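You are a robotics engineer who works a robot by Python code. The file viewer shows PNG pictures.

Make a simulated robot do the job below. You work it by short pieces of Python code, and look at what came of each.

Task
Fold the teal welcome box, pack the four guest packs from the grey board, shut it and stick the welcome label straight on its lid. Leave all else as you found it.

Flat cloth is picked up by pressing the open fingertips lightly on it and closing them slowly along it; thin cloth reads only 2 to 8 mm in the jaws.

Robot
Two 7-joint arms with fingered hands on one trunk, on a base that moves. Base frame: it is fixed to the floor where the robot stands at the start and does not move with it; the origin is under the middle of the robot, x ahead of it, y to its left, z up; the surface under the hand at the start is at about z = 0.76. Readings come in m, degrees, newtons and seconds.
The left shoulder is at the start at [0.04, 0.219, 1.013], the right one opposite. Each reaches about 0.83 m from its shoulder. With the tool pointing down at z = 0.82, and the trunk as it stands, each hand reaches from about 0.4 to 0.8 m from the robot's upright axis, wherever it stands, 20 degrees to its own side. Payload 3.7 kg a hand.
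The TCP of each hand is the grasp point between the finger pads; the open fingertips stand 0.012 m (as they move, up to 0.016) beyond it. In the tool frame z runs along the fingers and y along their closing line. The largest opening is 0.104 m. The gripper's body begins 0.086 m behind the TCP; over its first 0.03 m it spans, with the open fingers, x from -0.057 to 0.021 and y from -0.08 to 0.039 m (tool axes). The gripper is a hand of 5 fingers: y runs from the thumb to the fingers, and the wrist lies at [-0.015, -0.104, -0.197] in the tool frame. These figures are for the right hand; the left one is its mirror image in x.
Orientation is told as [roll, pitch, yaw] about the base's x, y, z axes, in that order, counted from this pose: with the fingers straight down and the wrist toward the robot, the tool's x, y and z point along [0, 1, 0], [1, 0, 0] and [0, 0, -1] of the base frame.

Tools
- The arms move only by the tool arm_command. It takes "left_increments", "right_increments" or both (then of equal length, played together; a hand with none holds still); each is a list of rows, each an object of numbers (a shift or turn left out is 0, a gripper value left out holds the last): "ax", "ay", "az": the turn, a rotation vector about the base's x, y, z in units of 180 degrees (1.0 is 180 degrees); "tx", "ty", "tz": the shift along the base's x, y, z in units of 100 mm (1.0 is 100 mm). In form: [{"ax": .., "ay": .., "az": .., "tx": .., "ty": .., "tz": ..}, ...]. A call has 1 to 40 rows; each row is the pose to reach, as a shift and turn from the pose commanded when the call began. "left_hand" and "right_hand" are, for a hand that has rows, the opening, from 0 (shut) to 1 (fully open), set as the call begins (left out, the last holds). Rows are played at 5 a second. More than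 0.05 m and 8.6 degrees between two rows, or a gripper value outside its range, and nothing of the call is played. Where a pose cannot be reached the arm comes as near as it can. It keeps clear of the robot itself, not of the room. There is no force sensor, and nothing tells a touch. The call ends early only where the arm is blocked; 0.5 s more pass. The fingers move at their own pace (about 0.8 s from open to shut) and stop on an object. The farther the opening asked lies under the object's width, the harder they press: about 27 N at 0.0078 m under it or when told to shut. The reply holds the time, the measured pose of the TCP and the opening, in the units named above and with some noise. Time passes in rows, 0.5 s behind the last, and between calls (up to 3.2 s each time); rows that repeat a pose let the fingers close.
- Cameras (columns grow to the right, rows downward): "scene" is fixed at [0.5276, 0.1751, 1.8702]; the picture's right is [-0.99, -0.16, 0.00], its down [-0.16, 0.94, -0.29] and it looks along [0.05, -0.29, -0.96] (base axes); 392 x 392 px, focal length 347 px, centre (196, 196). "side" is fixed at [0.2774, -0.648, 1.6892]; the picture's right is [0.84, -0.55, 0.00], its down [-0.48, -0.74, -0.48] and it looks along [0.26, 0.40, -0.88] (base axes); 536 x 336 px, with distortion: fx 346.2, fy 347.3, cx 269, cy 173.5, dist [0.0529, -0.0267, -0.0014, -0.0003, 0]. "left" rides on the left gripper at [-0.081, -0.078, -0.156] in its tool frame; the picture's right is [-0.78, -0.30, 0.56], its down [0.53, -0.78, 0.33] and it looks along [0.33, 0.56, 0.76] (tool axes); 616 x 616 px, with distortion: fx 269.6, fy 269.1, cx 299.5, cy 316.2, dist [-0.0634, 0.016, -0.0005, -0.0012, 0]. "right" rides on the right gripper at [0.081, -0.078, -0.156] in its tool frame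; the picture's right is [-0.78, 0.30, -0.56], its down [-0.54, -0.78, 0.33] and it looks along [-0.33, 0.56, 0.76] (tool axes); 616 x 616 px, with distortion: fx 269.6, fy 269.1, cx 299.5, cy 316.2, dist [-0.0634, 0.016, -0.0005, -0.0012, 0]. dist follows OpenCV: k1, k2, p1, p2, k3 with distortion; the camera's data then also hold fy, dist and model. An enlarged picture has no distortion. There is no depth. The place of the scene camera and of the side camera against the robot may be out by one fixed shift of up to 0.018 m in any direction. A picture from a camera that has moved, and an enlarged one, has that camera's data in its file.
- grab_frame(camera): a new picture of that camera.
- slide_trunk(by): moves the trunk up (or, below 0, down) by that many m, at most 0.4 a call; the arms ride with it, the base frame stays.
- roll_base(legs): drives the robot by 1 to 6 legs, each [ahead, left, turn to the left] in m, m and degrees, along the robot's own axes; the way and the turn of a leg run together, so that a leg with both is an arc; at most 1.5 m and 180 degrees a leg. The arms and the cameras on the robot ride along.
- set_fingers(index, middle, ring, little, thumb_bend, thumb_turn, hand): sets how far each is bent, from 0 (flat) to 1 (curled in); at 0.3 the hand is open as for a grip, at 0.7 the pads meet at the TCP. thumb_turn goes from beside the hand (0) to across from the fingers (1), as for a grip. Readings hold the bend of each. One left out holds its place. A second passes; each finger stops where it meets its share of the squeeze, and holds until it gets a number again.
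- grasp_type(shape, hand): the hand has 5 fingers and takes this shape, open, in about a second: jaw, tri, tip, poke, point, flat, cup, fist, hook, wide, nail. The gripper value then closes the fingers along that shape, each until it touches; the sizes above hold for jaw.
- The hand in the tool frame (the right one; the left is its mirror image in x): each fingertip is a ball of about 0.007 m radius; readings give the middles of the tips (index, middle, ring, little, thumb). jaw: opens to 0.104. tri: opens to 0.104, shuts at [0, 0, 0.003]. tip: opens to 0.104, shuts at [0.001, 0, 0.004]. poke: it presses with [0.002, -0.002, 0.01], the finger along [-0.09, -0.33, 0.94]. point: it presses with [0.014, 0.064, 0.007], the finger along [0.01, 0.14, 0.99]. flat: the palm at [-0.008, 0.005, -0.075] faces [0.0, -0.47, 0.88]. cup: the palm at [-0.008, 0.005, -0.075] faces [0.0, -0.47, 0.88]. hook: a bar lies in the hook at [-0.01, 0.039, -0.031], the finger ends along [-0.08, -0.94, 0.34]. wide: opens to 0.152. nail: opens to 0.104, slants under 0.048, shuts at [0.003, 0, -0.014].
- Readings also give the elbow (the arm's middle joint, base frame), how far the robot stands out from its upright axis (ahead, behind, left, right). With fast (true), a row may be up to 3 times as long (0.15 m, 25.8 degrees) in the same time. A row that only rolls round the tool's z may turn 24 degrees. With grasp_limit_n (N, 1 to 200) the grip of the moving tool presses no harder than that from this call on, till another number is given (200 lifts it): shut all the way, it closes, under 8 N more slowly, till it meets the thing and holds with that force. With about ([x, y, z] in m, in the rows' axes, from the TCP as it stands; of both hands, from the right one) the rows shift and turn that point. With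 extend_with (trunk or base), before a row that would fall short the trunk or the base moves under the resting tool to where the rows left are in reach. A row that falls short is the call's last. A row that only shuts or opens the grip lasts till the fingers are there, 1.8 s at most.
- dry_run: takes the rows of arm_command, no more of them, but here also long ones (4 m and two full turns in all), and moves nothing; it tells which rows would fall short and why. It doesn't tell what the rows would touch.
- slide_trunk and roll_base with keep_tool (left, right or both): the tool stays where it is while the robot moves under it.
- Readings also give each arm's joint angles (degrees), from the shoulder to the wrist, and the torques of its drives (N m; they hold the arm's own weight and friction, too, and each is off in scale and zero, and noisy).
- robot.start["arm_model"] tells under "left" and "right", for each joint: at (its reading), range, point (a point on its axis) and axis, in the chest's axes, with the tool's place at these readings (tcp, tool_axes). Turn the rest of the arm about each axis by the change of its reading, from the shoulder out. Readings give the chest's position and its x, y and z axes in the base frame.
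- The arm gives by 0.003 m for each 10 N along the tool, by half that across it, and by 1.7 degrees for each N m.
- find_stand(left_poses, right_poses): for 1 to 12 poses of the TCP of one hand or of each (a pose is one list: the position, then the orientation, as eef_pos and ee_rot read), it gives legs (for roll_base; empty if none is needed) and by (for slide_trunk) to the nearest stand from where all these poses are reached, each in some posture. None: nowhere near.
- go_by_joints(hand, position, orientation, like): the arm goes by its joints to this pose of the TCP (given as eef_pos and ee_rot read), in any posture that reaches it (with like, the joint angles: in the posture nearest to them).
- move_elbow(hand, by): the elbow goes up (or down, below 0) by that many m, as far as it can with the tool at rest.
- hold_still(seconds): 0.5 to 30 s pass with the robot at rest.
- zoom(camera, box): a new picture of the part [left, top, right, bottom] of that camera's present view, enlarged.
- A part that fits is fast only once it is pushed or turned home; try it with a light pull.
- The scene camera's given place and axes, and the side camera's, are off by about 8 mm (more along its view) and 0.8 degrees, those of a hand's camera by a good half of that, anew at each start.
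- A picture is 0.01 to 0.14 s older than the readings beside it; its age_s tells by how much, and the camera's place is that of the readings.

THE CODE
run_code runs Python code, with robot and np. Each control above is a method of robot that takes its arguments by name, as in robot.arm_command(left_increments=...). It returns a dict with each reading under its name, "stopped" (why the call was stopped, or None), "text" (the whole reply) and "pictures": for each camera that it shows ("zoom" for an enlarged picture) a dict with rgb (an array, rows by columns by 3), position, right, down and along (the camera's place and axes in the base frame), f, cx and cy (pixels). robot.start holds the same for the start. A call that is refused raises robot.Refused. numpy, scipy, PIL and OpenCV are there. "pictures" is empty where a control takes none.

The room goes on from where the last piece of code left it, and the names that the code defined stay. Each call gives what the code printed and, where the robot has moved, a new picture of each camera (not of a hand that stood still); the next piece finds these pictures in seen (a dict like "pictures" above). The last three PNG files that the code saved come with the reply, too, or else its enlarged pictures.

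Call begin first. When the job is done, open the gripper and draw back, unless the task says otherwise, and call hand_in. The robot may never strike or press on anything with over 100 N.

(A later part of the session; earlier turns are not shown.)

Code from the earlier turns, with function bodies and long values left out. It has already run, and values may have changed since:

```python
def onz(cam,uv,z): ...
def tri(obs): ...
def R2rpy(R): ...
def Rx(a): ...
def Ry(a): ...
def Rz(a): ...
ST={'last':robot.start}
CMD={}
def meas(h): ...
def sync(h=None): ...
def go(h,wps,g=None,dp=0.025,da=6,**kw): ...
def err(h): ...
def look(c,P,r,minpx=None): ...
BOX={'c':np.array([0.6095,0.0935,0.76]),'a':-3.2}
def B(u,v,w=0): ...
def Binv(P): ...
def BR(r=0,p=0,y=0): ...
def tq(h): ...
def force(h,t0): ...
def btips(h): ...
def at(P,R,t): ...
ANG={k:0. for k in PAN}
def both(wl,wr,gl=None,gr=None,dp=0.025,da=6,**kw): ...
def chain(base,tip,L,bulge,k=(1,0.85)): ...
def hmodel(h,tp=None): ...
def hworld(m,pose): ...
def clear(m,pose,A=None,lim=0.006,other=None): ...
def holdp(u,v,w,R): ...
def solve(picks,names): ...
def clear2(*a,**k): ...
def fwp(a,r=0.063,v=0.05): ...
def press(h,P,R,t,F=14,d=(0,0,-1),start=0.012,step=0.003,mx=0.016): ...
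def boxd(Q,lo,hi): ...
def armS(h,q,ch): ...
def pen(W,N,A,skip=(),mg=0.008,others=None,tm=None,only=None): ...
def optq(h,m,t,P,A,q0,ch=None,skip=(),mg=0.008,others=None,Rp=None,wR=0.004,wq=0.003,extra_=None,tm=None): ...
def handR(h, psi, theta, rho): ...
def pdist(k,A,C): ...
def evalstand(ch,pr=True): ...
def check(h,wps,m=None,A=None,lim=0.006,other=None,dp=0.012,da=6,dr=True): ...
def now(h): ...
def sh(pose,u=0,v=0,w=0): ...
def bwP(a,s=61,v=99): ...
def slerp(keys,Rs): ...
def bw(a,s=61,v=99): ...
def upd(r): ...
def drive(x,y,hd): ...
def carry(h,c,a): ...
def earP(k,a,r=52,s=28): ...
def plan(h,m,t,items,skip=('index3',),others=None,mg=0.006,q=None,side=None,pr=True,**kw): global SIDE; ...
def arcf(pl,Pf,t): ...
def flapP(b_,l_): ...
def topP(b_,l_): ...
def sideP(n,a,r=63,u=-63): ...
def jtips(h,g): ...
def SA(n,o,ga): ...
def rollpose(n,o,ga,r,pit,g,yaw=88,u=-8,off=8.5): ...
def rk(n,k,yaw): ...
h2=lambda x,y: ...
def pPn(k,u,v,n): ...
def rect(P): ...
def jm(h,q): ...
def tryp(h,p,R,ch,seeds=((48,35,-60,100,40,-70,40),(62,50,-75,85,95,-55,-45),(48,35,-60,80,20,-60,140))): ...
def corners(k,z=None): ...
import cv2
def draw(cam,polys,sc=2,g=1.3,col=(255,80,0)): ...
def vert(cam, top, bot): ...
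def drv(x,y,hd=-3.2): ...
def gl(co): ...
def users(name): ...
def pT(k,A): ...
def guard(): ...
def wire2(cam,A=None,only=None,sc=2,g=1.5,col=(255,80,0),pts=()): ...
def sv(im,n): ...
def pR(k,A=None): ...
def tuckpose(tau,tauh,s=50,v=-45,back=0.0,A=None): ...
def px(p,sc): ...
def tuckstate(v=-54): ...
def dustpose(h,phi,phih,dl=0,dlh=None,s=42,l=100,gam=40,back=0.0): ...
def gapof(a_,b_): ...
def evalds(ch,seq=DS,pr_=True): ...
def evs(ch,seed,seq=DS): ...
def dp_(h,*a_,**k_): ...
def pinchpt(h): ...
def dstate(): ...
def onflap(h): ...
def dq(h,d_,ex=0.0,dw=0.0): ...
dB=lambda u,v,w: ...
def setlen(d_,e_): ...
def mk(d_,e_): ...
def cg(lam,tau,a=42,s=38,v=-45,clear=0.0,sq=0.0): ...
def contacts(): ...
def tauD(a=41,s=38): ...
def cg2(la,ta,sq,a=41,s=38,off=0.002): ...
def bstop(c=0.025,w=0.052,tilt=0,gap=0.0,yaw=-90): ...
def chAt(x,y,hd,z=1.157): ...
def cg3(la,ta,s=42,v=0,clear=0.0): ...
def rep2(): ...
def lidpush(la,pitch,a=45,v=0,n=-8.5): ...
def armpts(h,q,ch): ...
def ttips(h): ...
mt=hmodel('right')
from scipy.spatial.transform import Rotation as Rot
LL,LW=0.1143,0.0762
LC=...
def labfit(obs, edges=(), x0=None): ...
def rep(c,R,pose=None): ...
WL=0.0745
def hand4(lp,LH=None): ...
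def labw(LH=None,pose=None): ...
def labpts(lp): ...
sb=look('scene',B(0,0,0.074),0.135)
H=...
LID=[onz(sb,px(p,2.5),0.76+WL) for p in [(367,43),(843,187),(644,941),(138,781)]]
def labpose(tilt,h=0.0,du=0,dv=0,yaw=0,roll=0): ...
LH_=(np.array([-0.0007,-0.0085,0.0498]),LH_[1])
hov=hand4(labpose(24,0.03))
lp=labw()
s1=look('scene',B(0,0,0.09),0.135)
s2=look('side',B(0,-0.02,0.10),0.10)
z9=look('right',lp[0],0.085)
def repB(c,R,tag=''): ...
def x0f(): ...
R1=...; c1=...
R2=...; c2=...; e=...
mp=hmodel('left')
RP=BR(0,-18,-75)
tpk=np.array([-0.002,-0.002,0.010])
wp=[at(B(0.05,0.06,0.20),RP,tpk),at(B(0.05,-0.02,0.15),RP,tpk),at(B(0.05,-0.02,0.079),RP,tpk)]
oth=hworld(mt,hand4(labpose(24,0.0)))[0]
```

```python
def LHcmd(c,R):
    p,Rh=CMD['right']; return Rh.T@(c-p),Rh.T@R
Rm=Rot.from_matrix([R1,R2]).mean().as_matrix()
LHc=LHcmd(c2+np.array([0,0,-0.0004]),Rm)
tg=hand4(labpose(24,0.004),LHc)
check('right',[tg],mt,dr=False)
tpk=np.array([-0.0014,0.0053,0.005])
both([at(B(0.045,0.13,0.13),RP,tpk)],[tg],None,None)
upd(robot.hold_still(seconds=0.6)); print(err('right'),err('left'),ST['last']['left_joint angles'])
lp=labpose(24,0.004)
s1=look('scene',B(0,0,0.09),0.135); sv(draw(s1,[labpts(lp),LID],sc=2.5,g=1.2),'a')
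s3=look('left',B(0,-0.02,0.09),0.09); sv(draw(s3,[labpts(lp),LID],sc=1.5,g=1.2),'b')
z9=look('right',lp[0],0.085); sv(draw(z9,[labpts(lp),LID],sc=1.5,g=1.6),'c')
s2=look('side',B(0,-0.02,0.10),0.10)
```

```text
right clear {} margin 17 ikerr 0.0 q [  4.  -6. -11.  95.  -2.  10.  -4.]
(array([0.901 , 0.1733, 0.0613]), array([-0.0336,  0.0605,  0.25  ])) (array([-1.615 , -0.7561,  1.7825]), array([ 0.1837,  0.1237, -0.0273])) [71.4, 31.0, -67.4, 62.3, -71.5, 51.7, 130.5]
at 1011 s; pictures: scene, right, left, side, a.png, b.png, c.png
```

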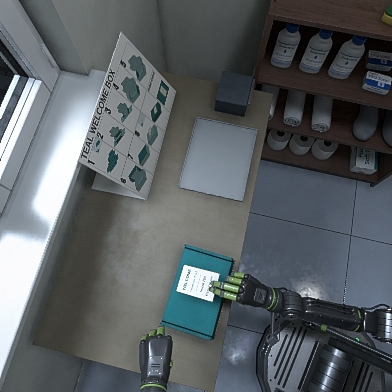

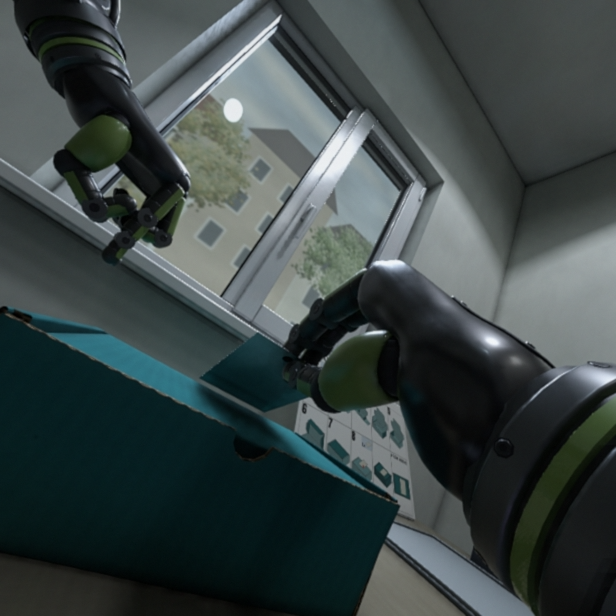

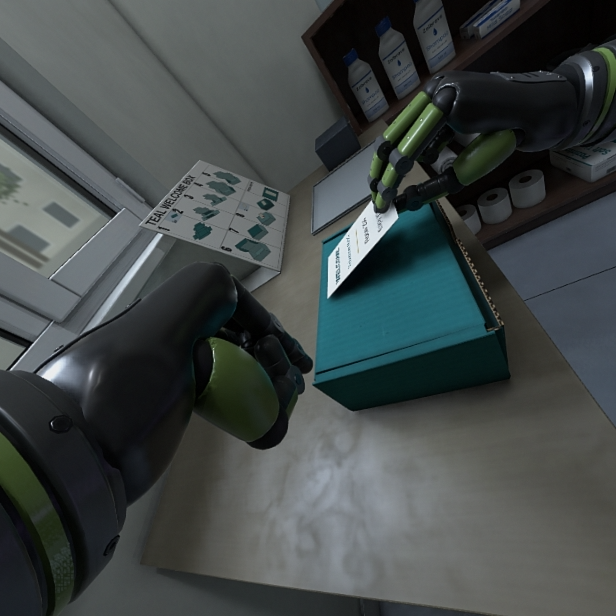

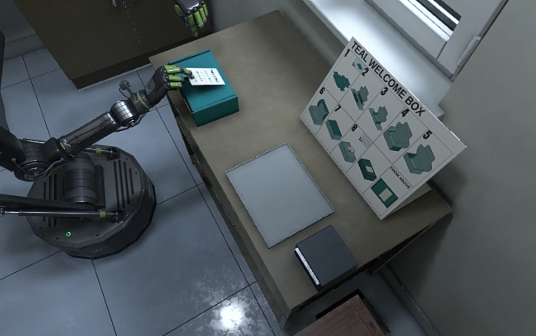

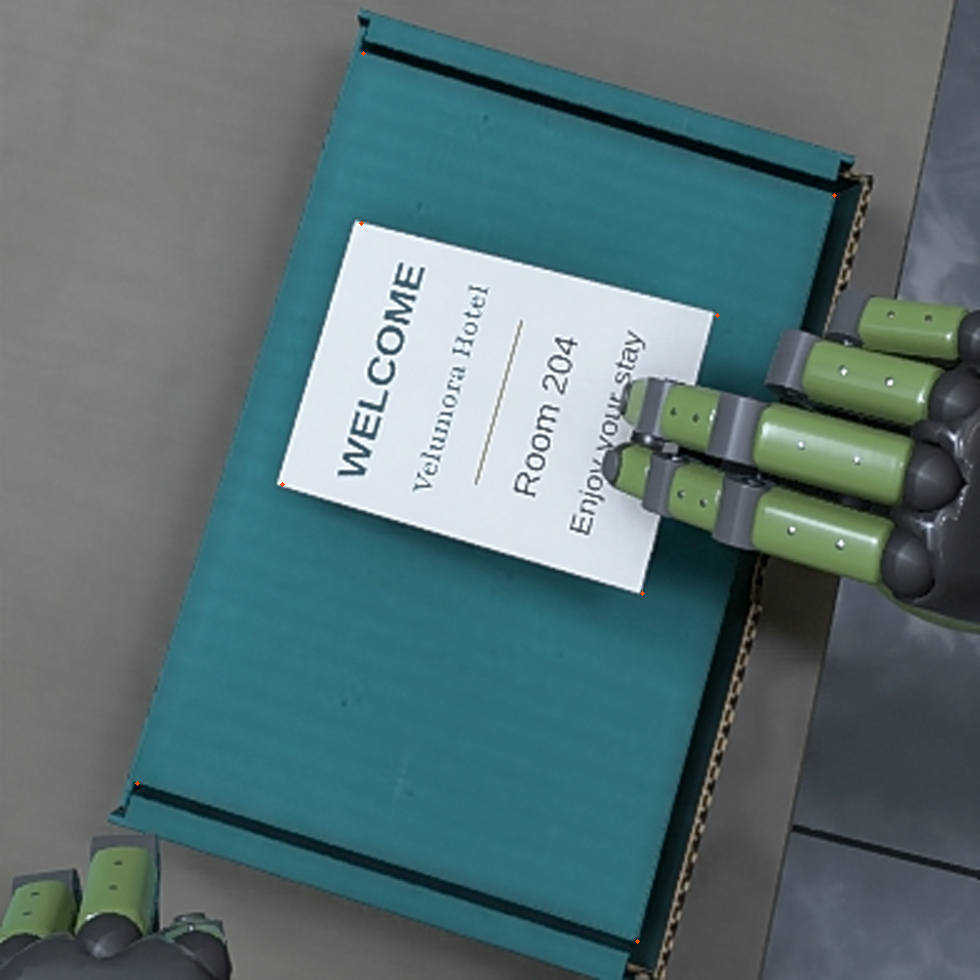

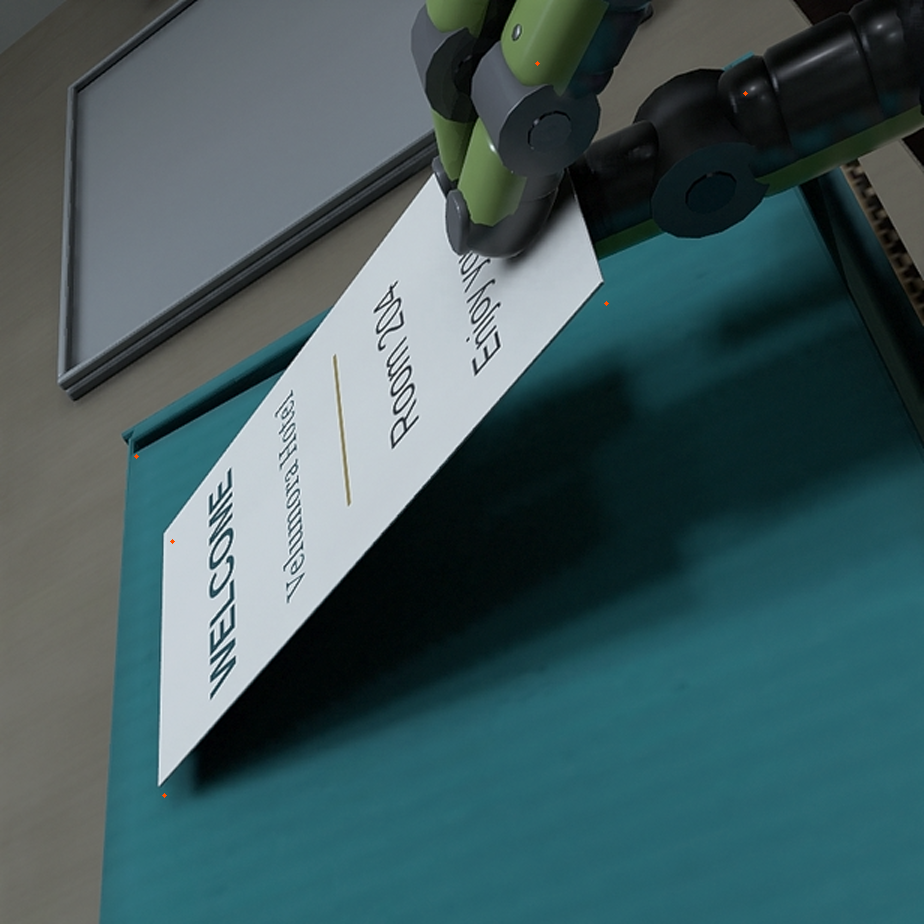

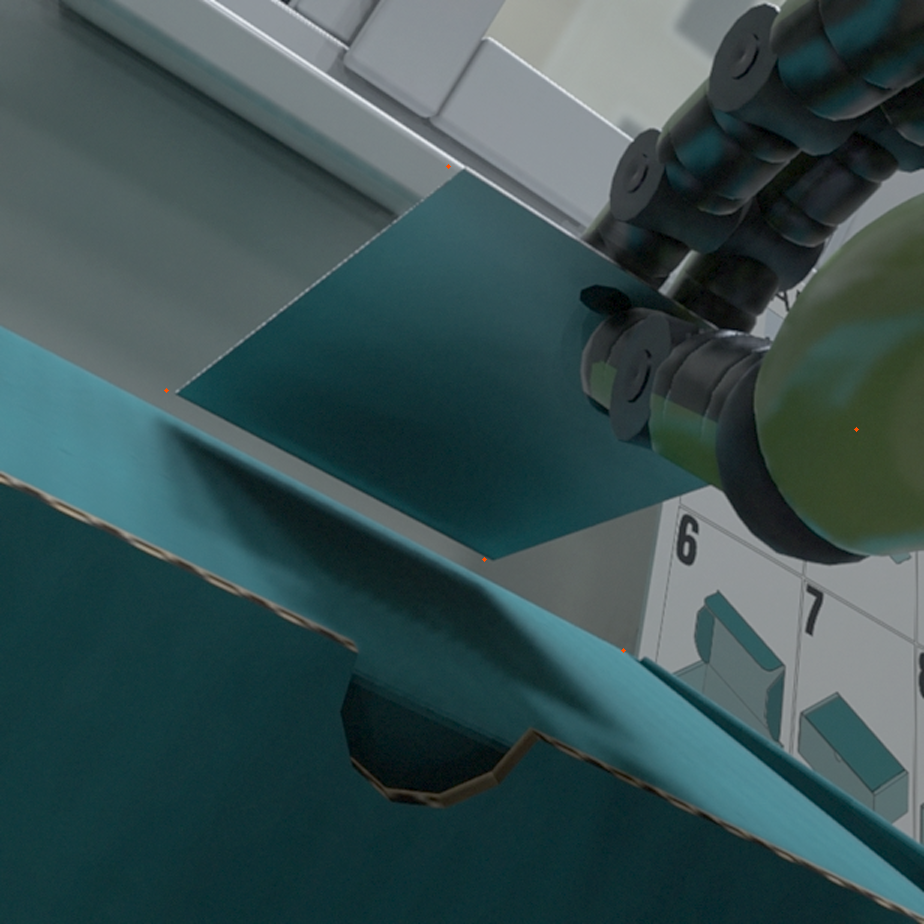

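```python
c1,R1,e=labfit([(z9,'NL',px((463,168),1.5)),(z9,'FL',px((175,394),1.5)),(z9,'FR',px((493,560),1.5))],[(z9,'FR','NR',px((712,484),1.5))],x0f()); print(e); rep(c1,R1); repB(c1,R1,'hand')
c2,R2,e=labfit([(s1,'FR',px((356,220),2.5)),(s1,'FL',px((278,484),2.5)),(s1,'NL',px((641,594),2.5)),(s1,'NR',px((715,314),2.5)),(s3,'FL',px((159,786),1.5)),(s3,'FR',px((164,534),1.5)),(s3,'NL',px((604,284),1.5))],[],x0f()); print(e); repB(c2,R2,'scene+left')
for k,p in (('FR',(356,220)),('FL',(278,484))): print(k,(1000*Binv(onz(s1,px(p,2.5),0.76+0.0805))).round(1))
print('lid BR via scene+left',1000*Binv(tri([(s1,px((363,53),2.5)),(s3,px((133,452),1.5))])[0]))
```

```text
0.05
world T [-0.0758  0.0156  0.1024] rpy(T) [-0.4 24.2 -3.2]
 in tool c [-0.0014 -0.0098  0.0488] rpy [0.3 7.4 0.8] TCP in label [-0.0497  0.0021  0.0034]
hand rpy [-0.4 24.2  0.1] FL [56.  16.5 78.7] FR [ 56.4 -59.6  79.1] farmid [ 56.2 -21.6  78.9]
0.88
scene+left rpy [-0.6 24.   0.2] FL [57.3 18.2 80.8] FR [ 57.8 -58.   81.5] farmid [ 57.5 -19.9  81.1]
FR [ 58.6 -58.5  80.5]
FL [58.  18.3 80.5]
lid BR via scene+left [  71.2505 -105.9065   75.9901]
at 1011 s; pictures: none, as the robot has not moved
```

```python
Rm=Rot.from_matrix([R1,R2]).mean().as_matrix()
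LHc=LHcmd(c2,Rm)
tg=hand4(labpose(24,0.0),LHc)
print(1000*(tg[0]-CMD['right'][0]))
go('right',[tg],dp=0.002); upd(robot.hold_still(seconds=0.5)); print(err('right'))
lp=labpose(24,0.0)
s1=look('scene',B(0,0,0.09),0.135); sv(draw(s1,[labpts(lp),LID],sc=2.5,g=1.2),'a')
s3=look('left',B(0,-0.02,0.09),0.09); sv(draw(s3,[labpts(lp),LID],sc=1.5,g=1.2),'b')
z9=look('right',lp[0],0.085); sv(draw(z9,[labpts(lp),LID],sc=1.5,g=1.6),'c')
```

```text
[-0.388   0.1805 -6.6615]
(array([-1.411 , -0.3071, -0.7772]), array([ 0.0855, -0.2369,  0.1901]))
at 1012 s; pictures: scene, right, side, a.png, b.png, c.png
```

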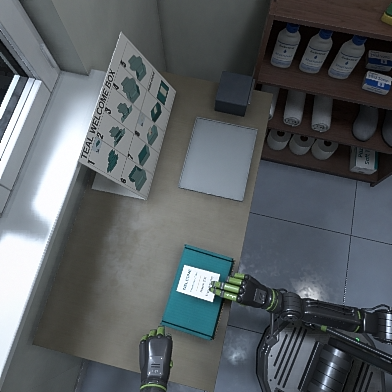

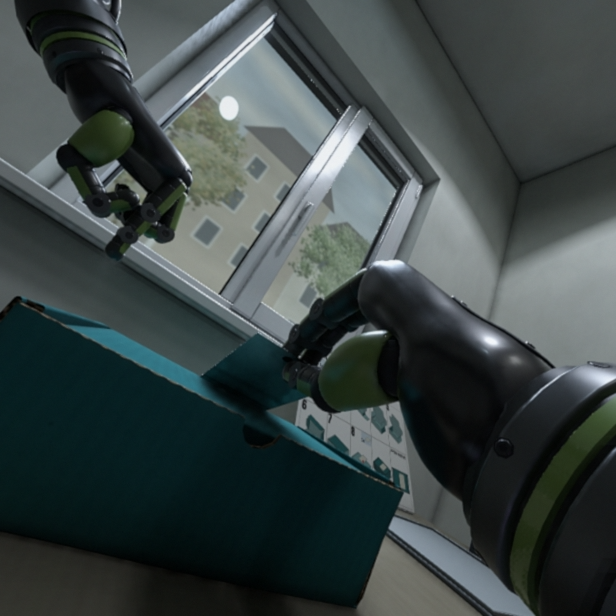

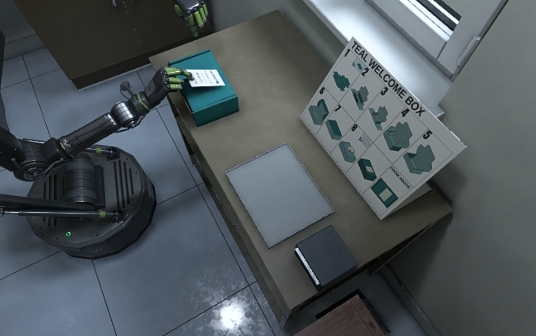

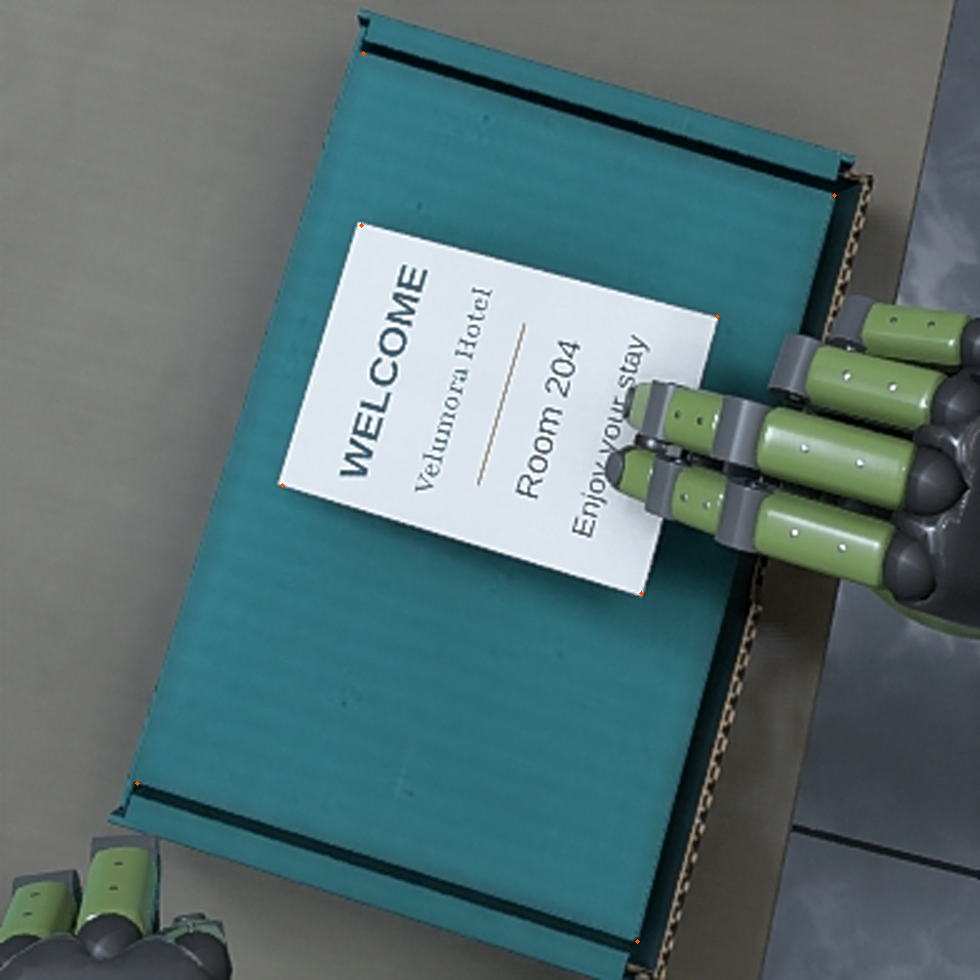

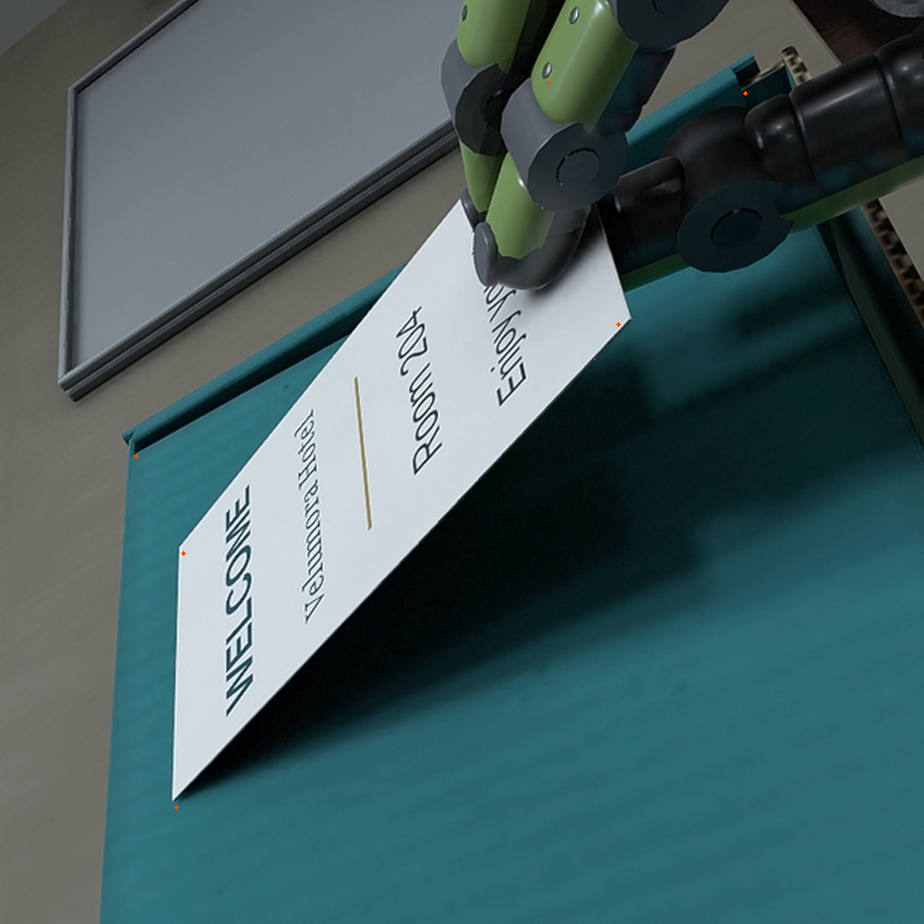

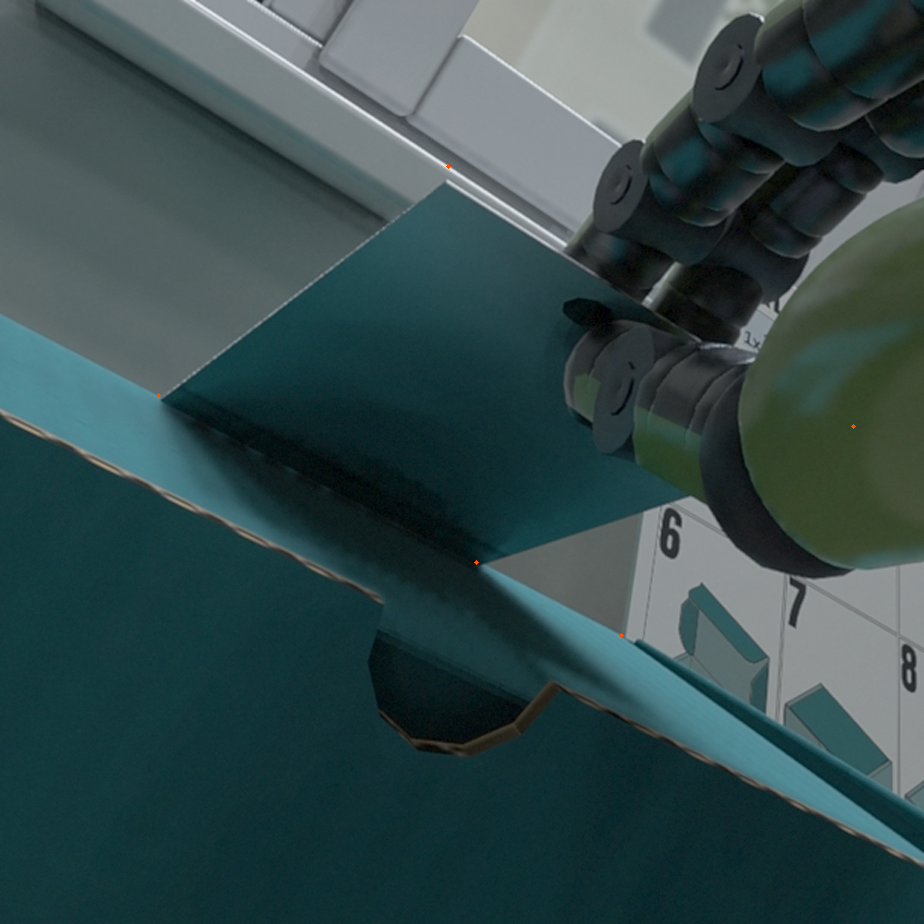

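```python
WL=0.076
PIN=B(0.0505,-0.020,WL+0.0107)
wp=[at(B(0.0505,0.04,0.125),RP,tpk),at(PIN+[0,0,0.022],RP,tpk),at(PIN+[0,0,0.010],RP,tpk)]
check('left',wp,mp,other=now('right'),lim=0.02,dr=False)
go('left',wp,dp=0.012); upd(robot.hold_still(seconds=0.5)); print(err('left'),btips('left')[0],ST['last']['left_joint angles'])
tipW=meas('left')[0]+meas('left')[1]@tpk
s1=look('scene',B(0.02,-0.02,0.09),0.09); sv(draw(s1,[labpts(lp),[tipW]],sc=2,g=1.2),'a')
s3=look('left',PIN,0.05); sv(draw(s3,[labpts(lp),[tipW]],sc=1.5,g=1.2),'b')
s2=look('side',B(0.02,-0.02,0.10),0.07); sv(draw(s2,[labpts(lp),[tipW]],sc=1.8,g=1.2),'c')
```

```text
left clear {'lid': ('index3', 14.1, '15/15')} margin 27 ikerr 0.0 q [ 73.   4. -69.  34. -73.  46. 125.]
(array([-1.4903, -1.4984,  0.6825]), array([ 0.1837,  0.1237, -0.0273])) [ 47.2 -15.8  97.4] [73.5, 4.9, -69.8, 36.1, -73.6, 46.1, 126.7]
at 1016 s; pictures: scene, left, side, a.png, b.png, c.png
```

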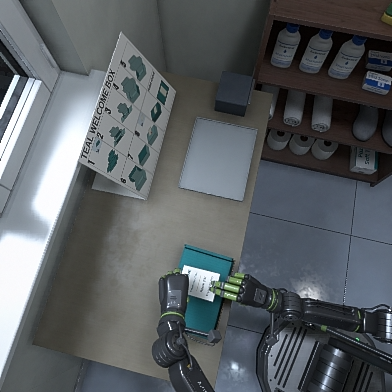

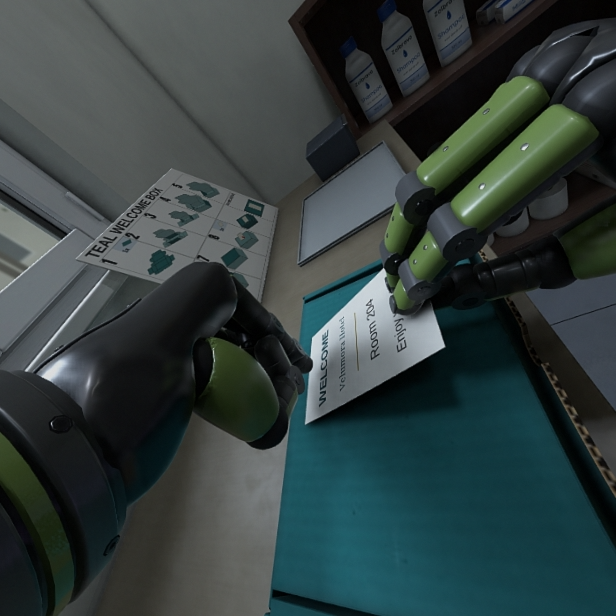

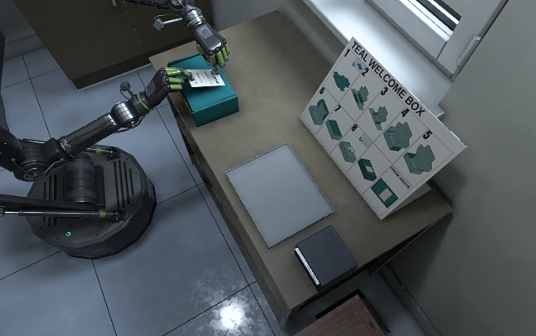

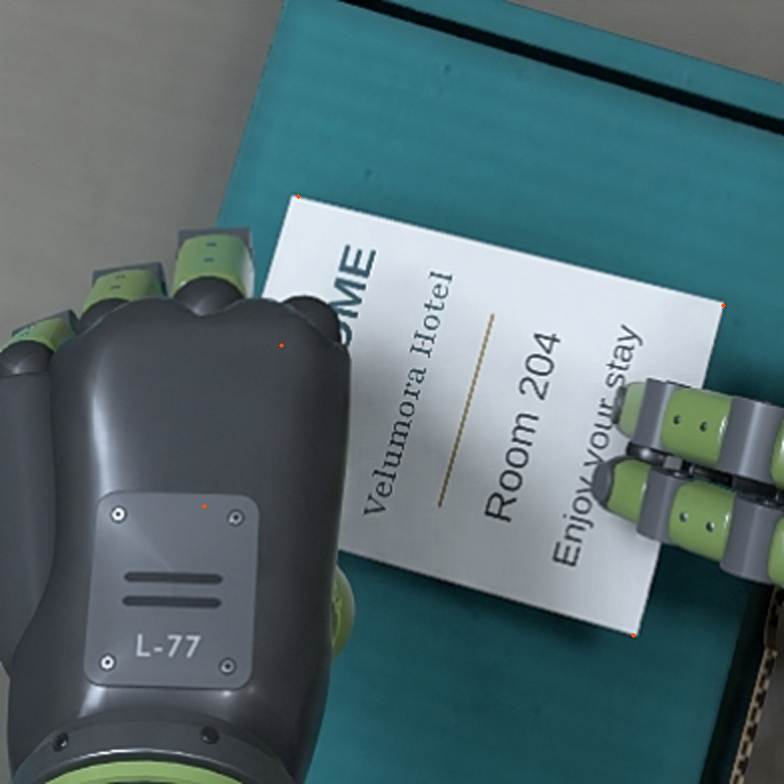

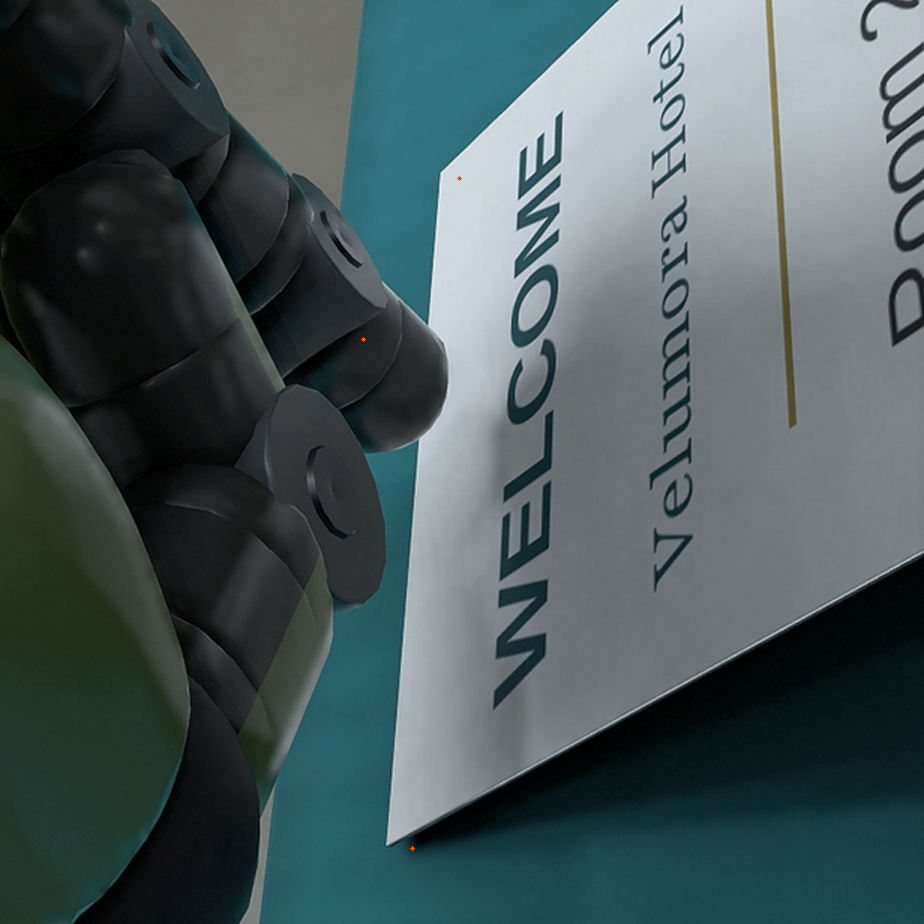

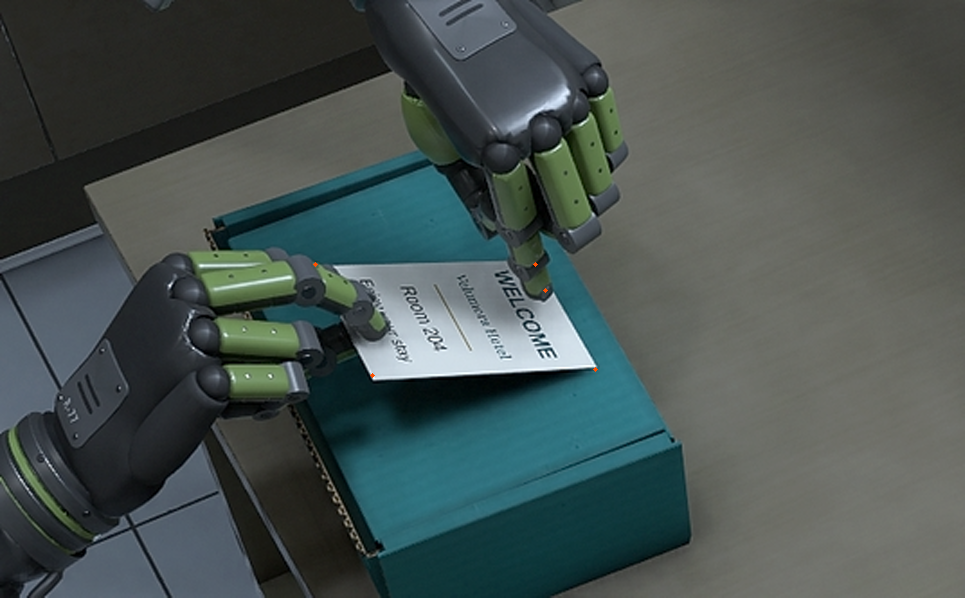

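```python
print(ST['last']['left_fingertips'][0])
tpk=np.array([-0.002,0.0005,0.004]) if False else np.array(ST['last']['left_fingertips'][0])
print('cam tip',1000*Binv(tri([(s3,px((392,395),1.5)),(s2,px((539,286),1.8))])[0]))
PIN=B(0.0515,-0.020,WL+0.0105)
go('left',[at(PIN+[0,0,0.006],RP,tpk)],dp=0.003); upd(robot.hold_still(seconds=0.5)); tl=tq('left'); tr=tq('right')
for s in (0.003,0.001,-0.001,-0.0025,-0.004):
    go('left',[at(PIN+[0,0,s],RP,tpk)],dp=0.002); f=force('left',tl); print(s,btips('left')[0],f.round(1),force('right',tr).round(1),ST['last']['left_bend'][0]); sp=s
    if f[2]>2.5: break
s1=look('scene',B(0.02,-0.02,0.09),0.09); sv(draw(s1,[labpts(lp),LID],sc=2,g=1.2),'a')
s3=look('left',PIN,0.05); sv(draw(s3,[labpts(lp)],sc=1.5,g=1.2),'b')
z9=look('right',lp[0],0.085); sv(draw(z9,[labpts(lp),LID],sc=1.5,g=1.6),'c')
```

```text
[-0.0018, -0.0006, 0.0031]
cam tip [ 47.7349 -16.2122  94.89  ]
0.003 [ 51.  -22.4  88.5] [-0.4  0.7  0.9] [-0.4 -0.3  0.1] 0.71
0.001 [ 49.9 -22.3  87.6] [ 1.1 -2.  -0.7] [ 0.9 -0.4 -0. ] 0.71
-0.001 [ 51.  -20.7  83.8] [ 0.7 -1.4 -0.5] [-0.2  0.1  0. ] 0.71
-0.0025 [ 51.3 -20.8  83. ] [ 0.6 -0.6  2. ] [-0.9  0.4 -0. ] 0.71
-0.004 [ 50.4 -22.6  85.7] [ 0.6 -0.6  4.4] [ 0.2 -0.1  0. ] 0.7
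at 1021 s; pictures: scene, left, side, a.png, b.png, c.png
```

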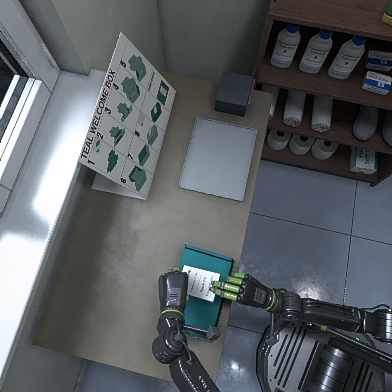

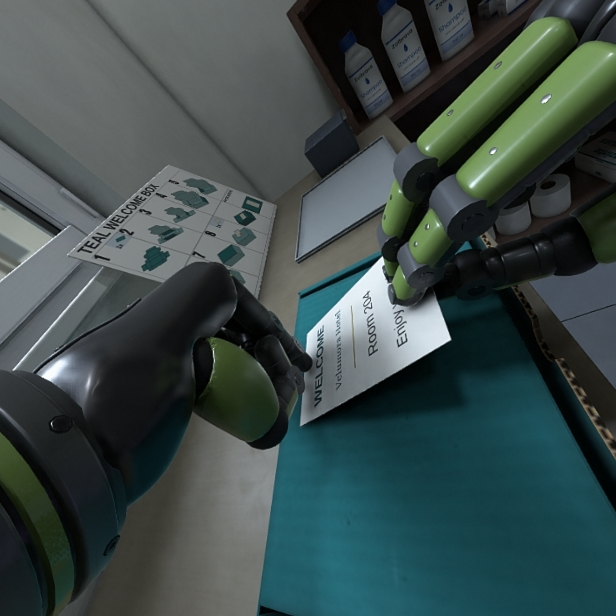

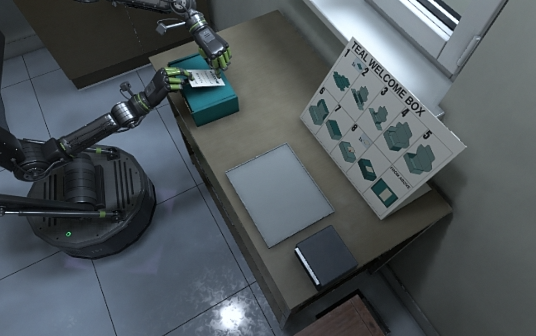

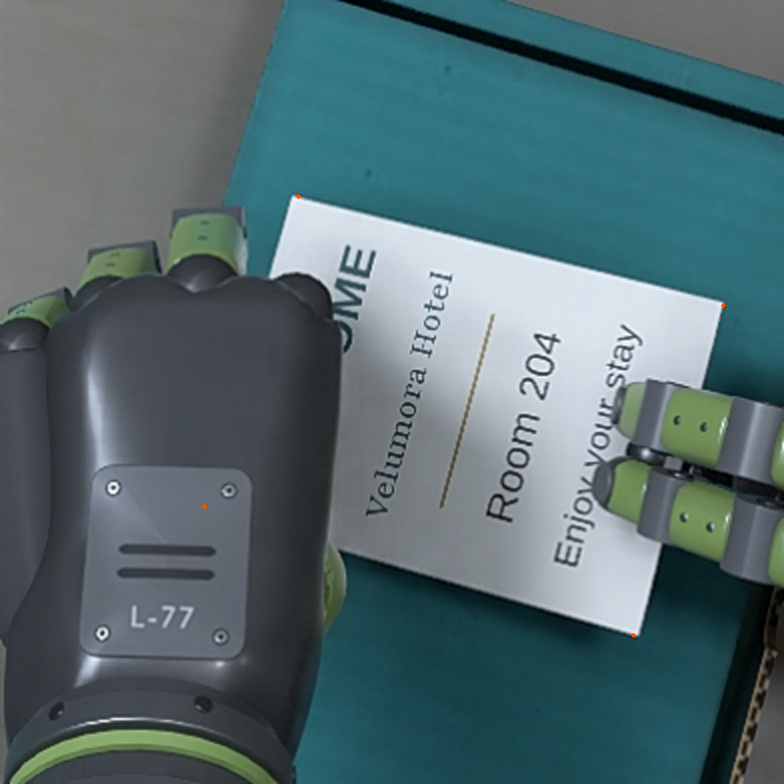

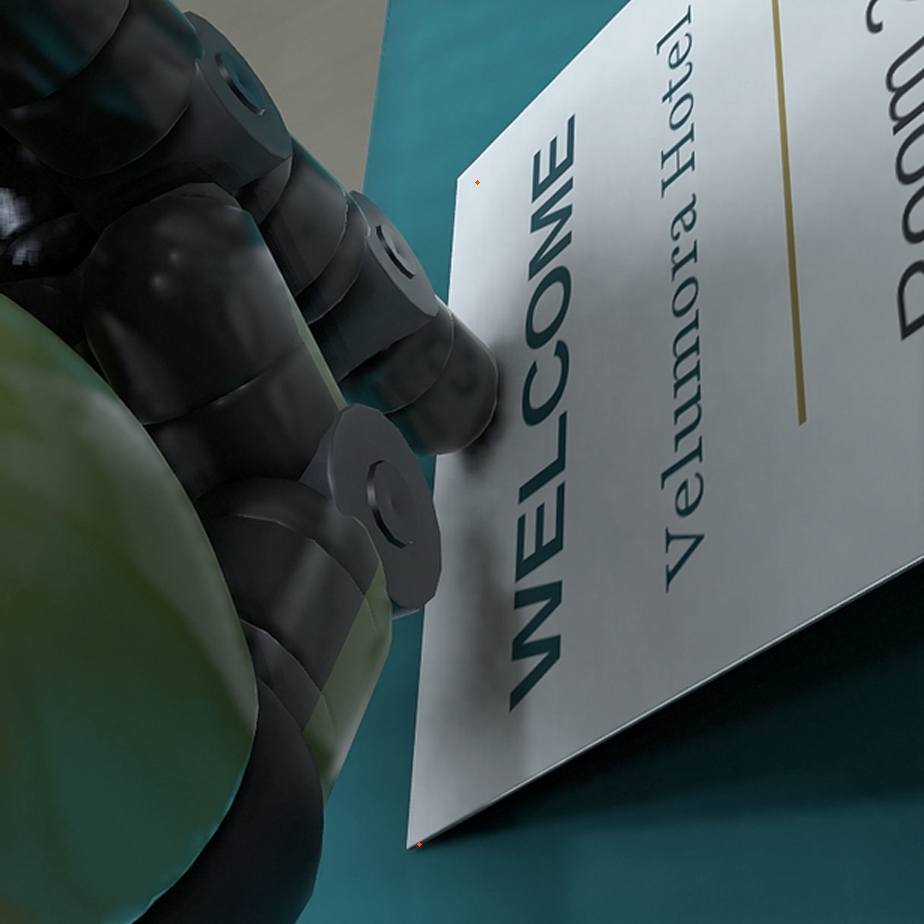

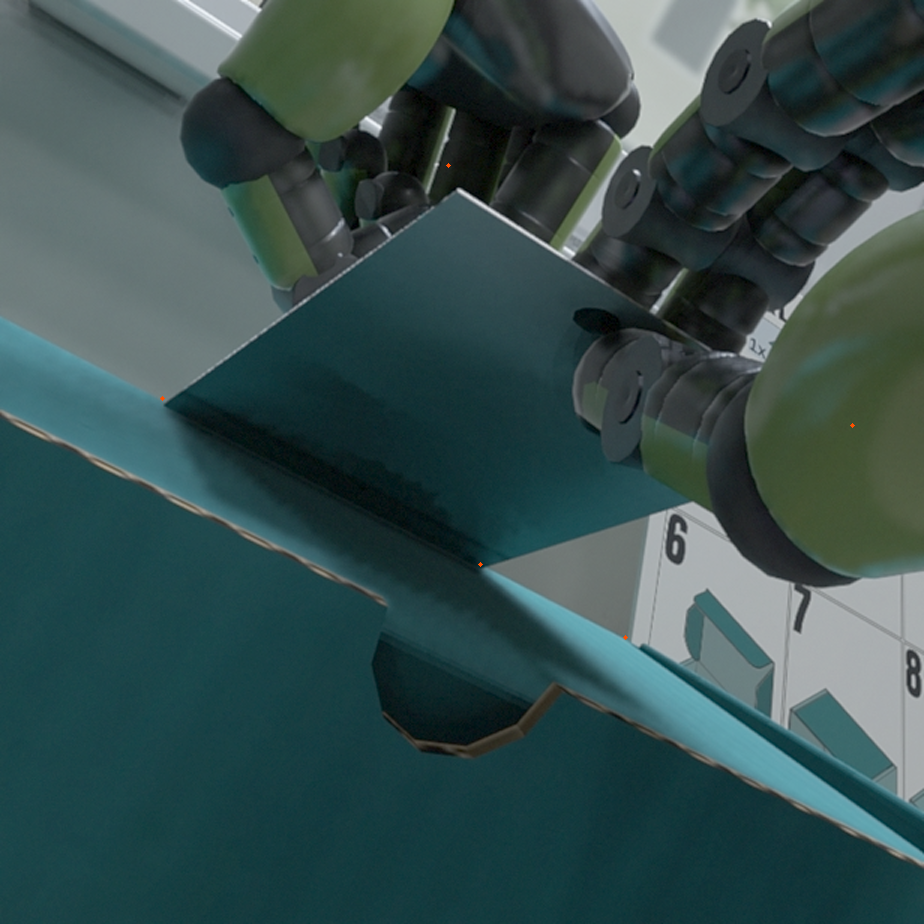

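```python
upd(robot.set_fingers(index=0.57,middle=0.57,hand='right')); 
print(ST['last']['right_fingertips'],ST['last']['right_bend'],btips('right'),force('left',tl).round(1))
mo=hmodel('right'); tth=np.array(ST['last']['right_fingertips'][4])
print(R2rpy(Rz(BOX['a']).T@CMD['right'][1]), 1000*Binv(CMD['right'][0]+CMD['right'][1]@tth))
Rr0=CMD['right'][1]; vth=Binv(CMD['right'][0]+Rr0@tth)[1]
def thp(u,w,dpit): return at(B(u,vth,w),Rz(BOX['a'])@Ry(dpit)@Rz(-BOX['a'])@Rr0,tth)
for u,w,dpit in ((-0.048,0.106,4),(-0.052,0.098,9),(-0.055,0.092,14),(-0.058,0.090,16),(-0.066,0.090,16),(-0.08,0.092,16)):
    hp=thp(u,w,dpit); W,N=hworld(mo,hp); d=np.minimum(pdist('lid',ANG,W[:,:3]),pdist('front',ANG,W[:,:3]))-W[:,3]; j=d.argmin(); o=now('left'); dh=(np.linalg.norm(W[:,None,:3]-o[None,:,:3],axis=2)-W[:,3:4]-o[None,:,3]).min()
    print(u,w,dpit,N[j],round(d[j]*1000,1),'hands',round(dh*1000))
s3=look('left',B(-0.02,-0.02,0.10),0.07); sv(draw(s3,[labpts(lp)],sc=1.5,g=1.2),'b')
z9=look('right',lp[0],0.085); sv(draw(z9,[labpts(lp),LID],sc=1.5,g=1.6),'c')
```

```text
[[0.0073, 0.0127, 0.0034], [-0.0079, 0.0141, 0.004], [-0.0249, -0.0044, -0.0658], [-0.0359, -0.006, -0.0706], [-0.0006, -0.0059, 0.0025]] [0.66, 0.64, 1.0, 1.0, 0.71, 1.0] [[ -35.4  -13.5  129.6]
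 [ -34.7  -28.7  130.8]
 [-107.1  -44.5  133.1]
 [-112.4  -55.4  132.9]
 [ -41.7  -21.3  112. ]] [0.6 0.2 4.7]
[ -1.0911 -73.2744   0.0881] [-40.4003 -20.3891 112.8107]
-0.048 0.106 4 thumb2 12.0 hands 63
-0.052 0.098 9 thumb2 5.8 hands 65
-0.055 0.092 14 thumb2 0.9 hands 66
-0.058 0.09 16 thumb2 -0.6 hands 69
-0.066 0.09 16 thumb3 1.9 hands 77
-0.08 0.092 16 thumb3 8.7 hands 88
at 1022 s; pictures: scene, right, side, b.png, c.png
```

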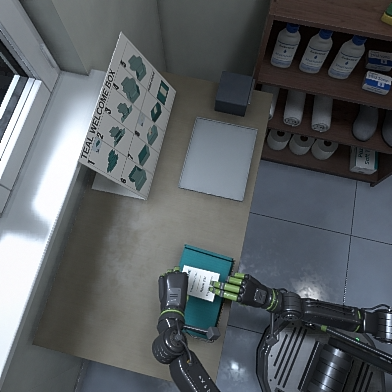

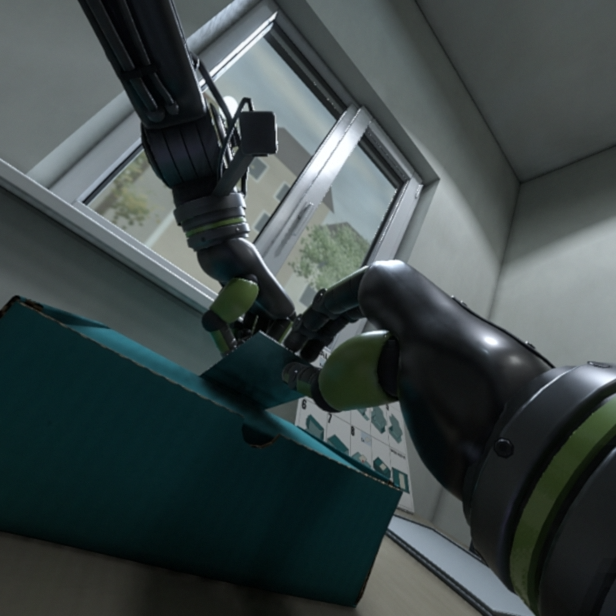

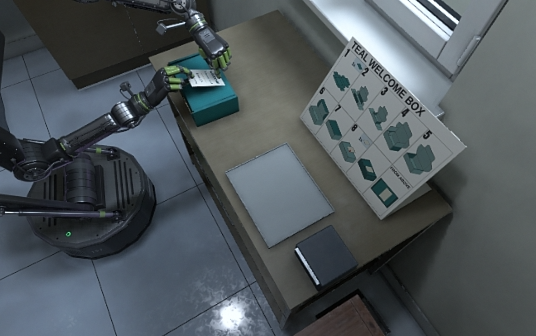

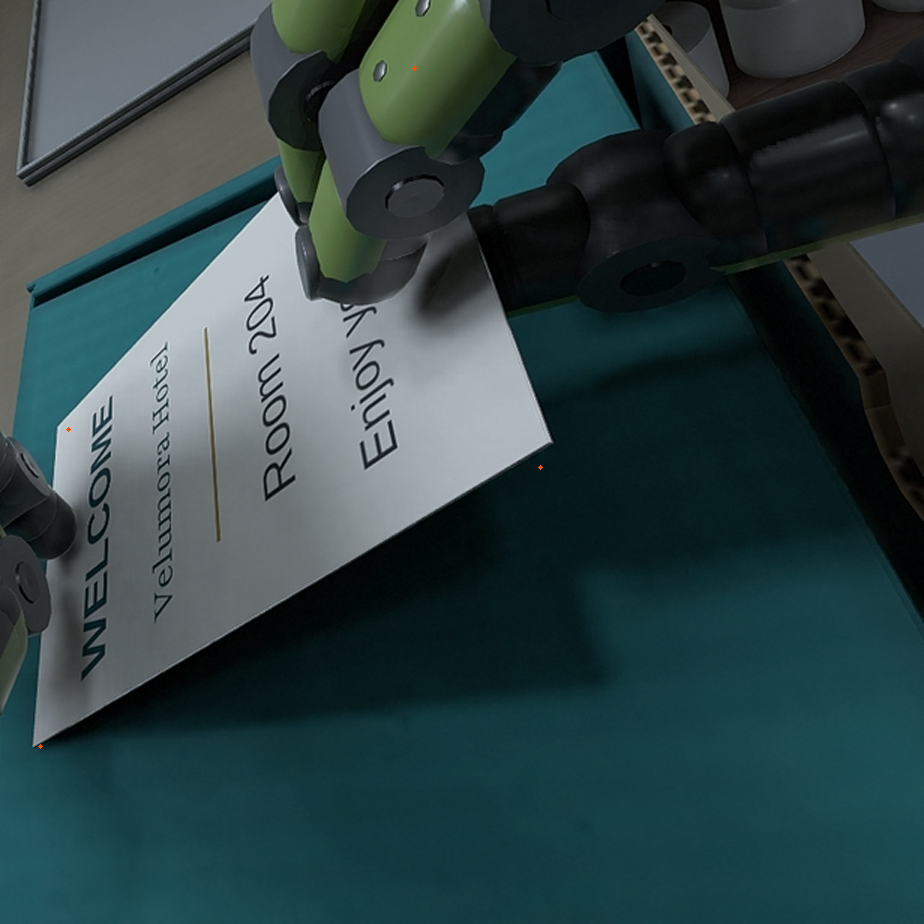

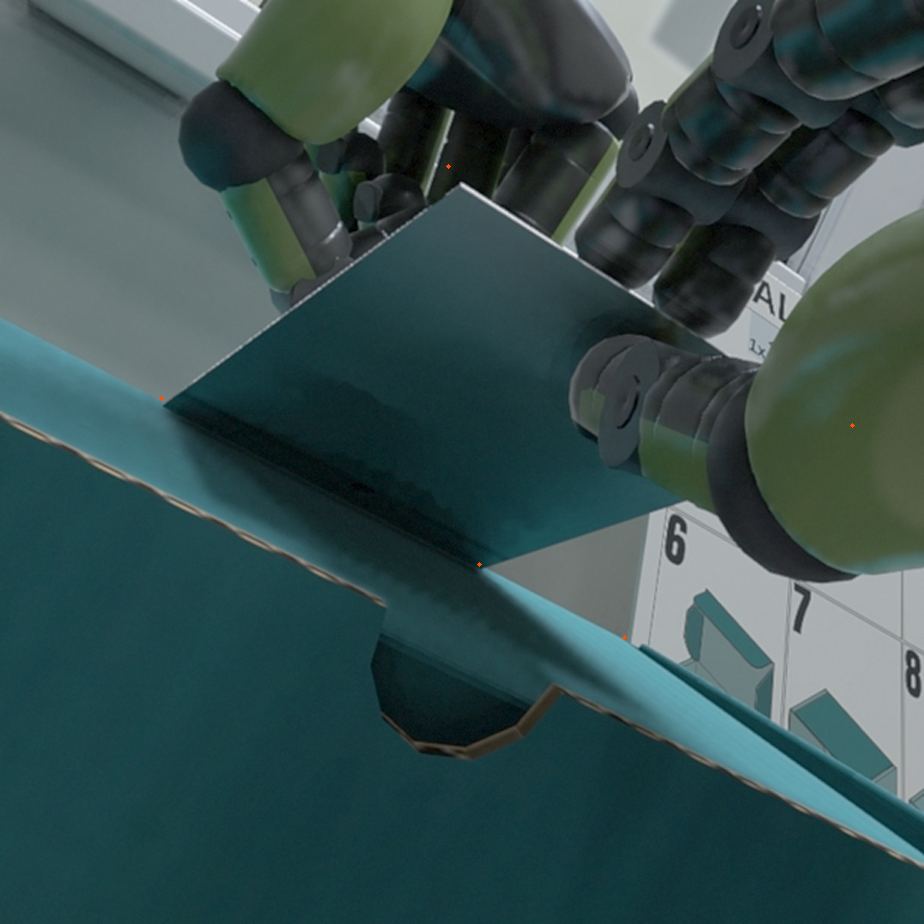

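```python
wr=[thp(-0.046,0.106,4),thp(-0.052,0.099,9)]
check('right',wr,mo,dr=False)
pL=CMD['left']
for k,w_ in enumerate(wr):
    both([(pL[0]-np.array([0,0,0.0008*(k+1)]),pL[1])],[w_],None,None)
    print(btips('right')[4],force('left',tl).round(1),ST['last']['right_bend'])
s3=look('left',B(0,-0.02,0.09),0.075); sv(draw(s3,[labpts(labpose(15))],sc=1.5,g=1.2),'b')
s1=look('scene',B(0.0,-0.02,0.09),0.10); sv(draw(s1,[labpts(labpose(15)),LID],sc=2,g=1.2),'a')
```

```text
right clear {} margin 16 ikerr 0.0 q [  1.  -7. -10. 101.  24.  -2. -32.]
[-48.5 -20.6 103.2] [ 2.3 -1.7  4.1] [0.63, 0.59, 1.0, 1.0, 0.71, 1.0]
[-53.8 -21.1  95.2] [ 1.6 -1.4  4.3] [0.58, 0.57, 1.0, 1.0, 0.71, 1.0]
at 1023 s; pictures: scene, right, side, b.png, a.png
```

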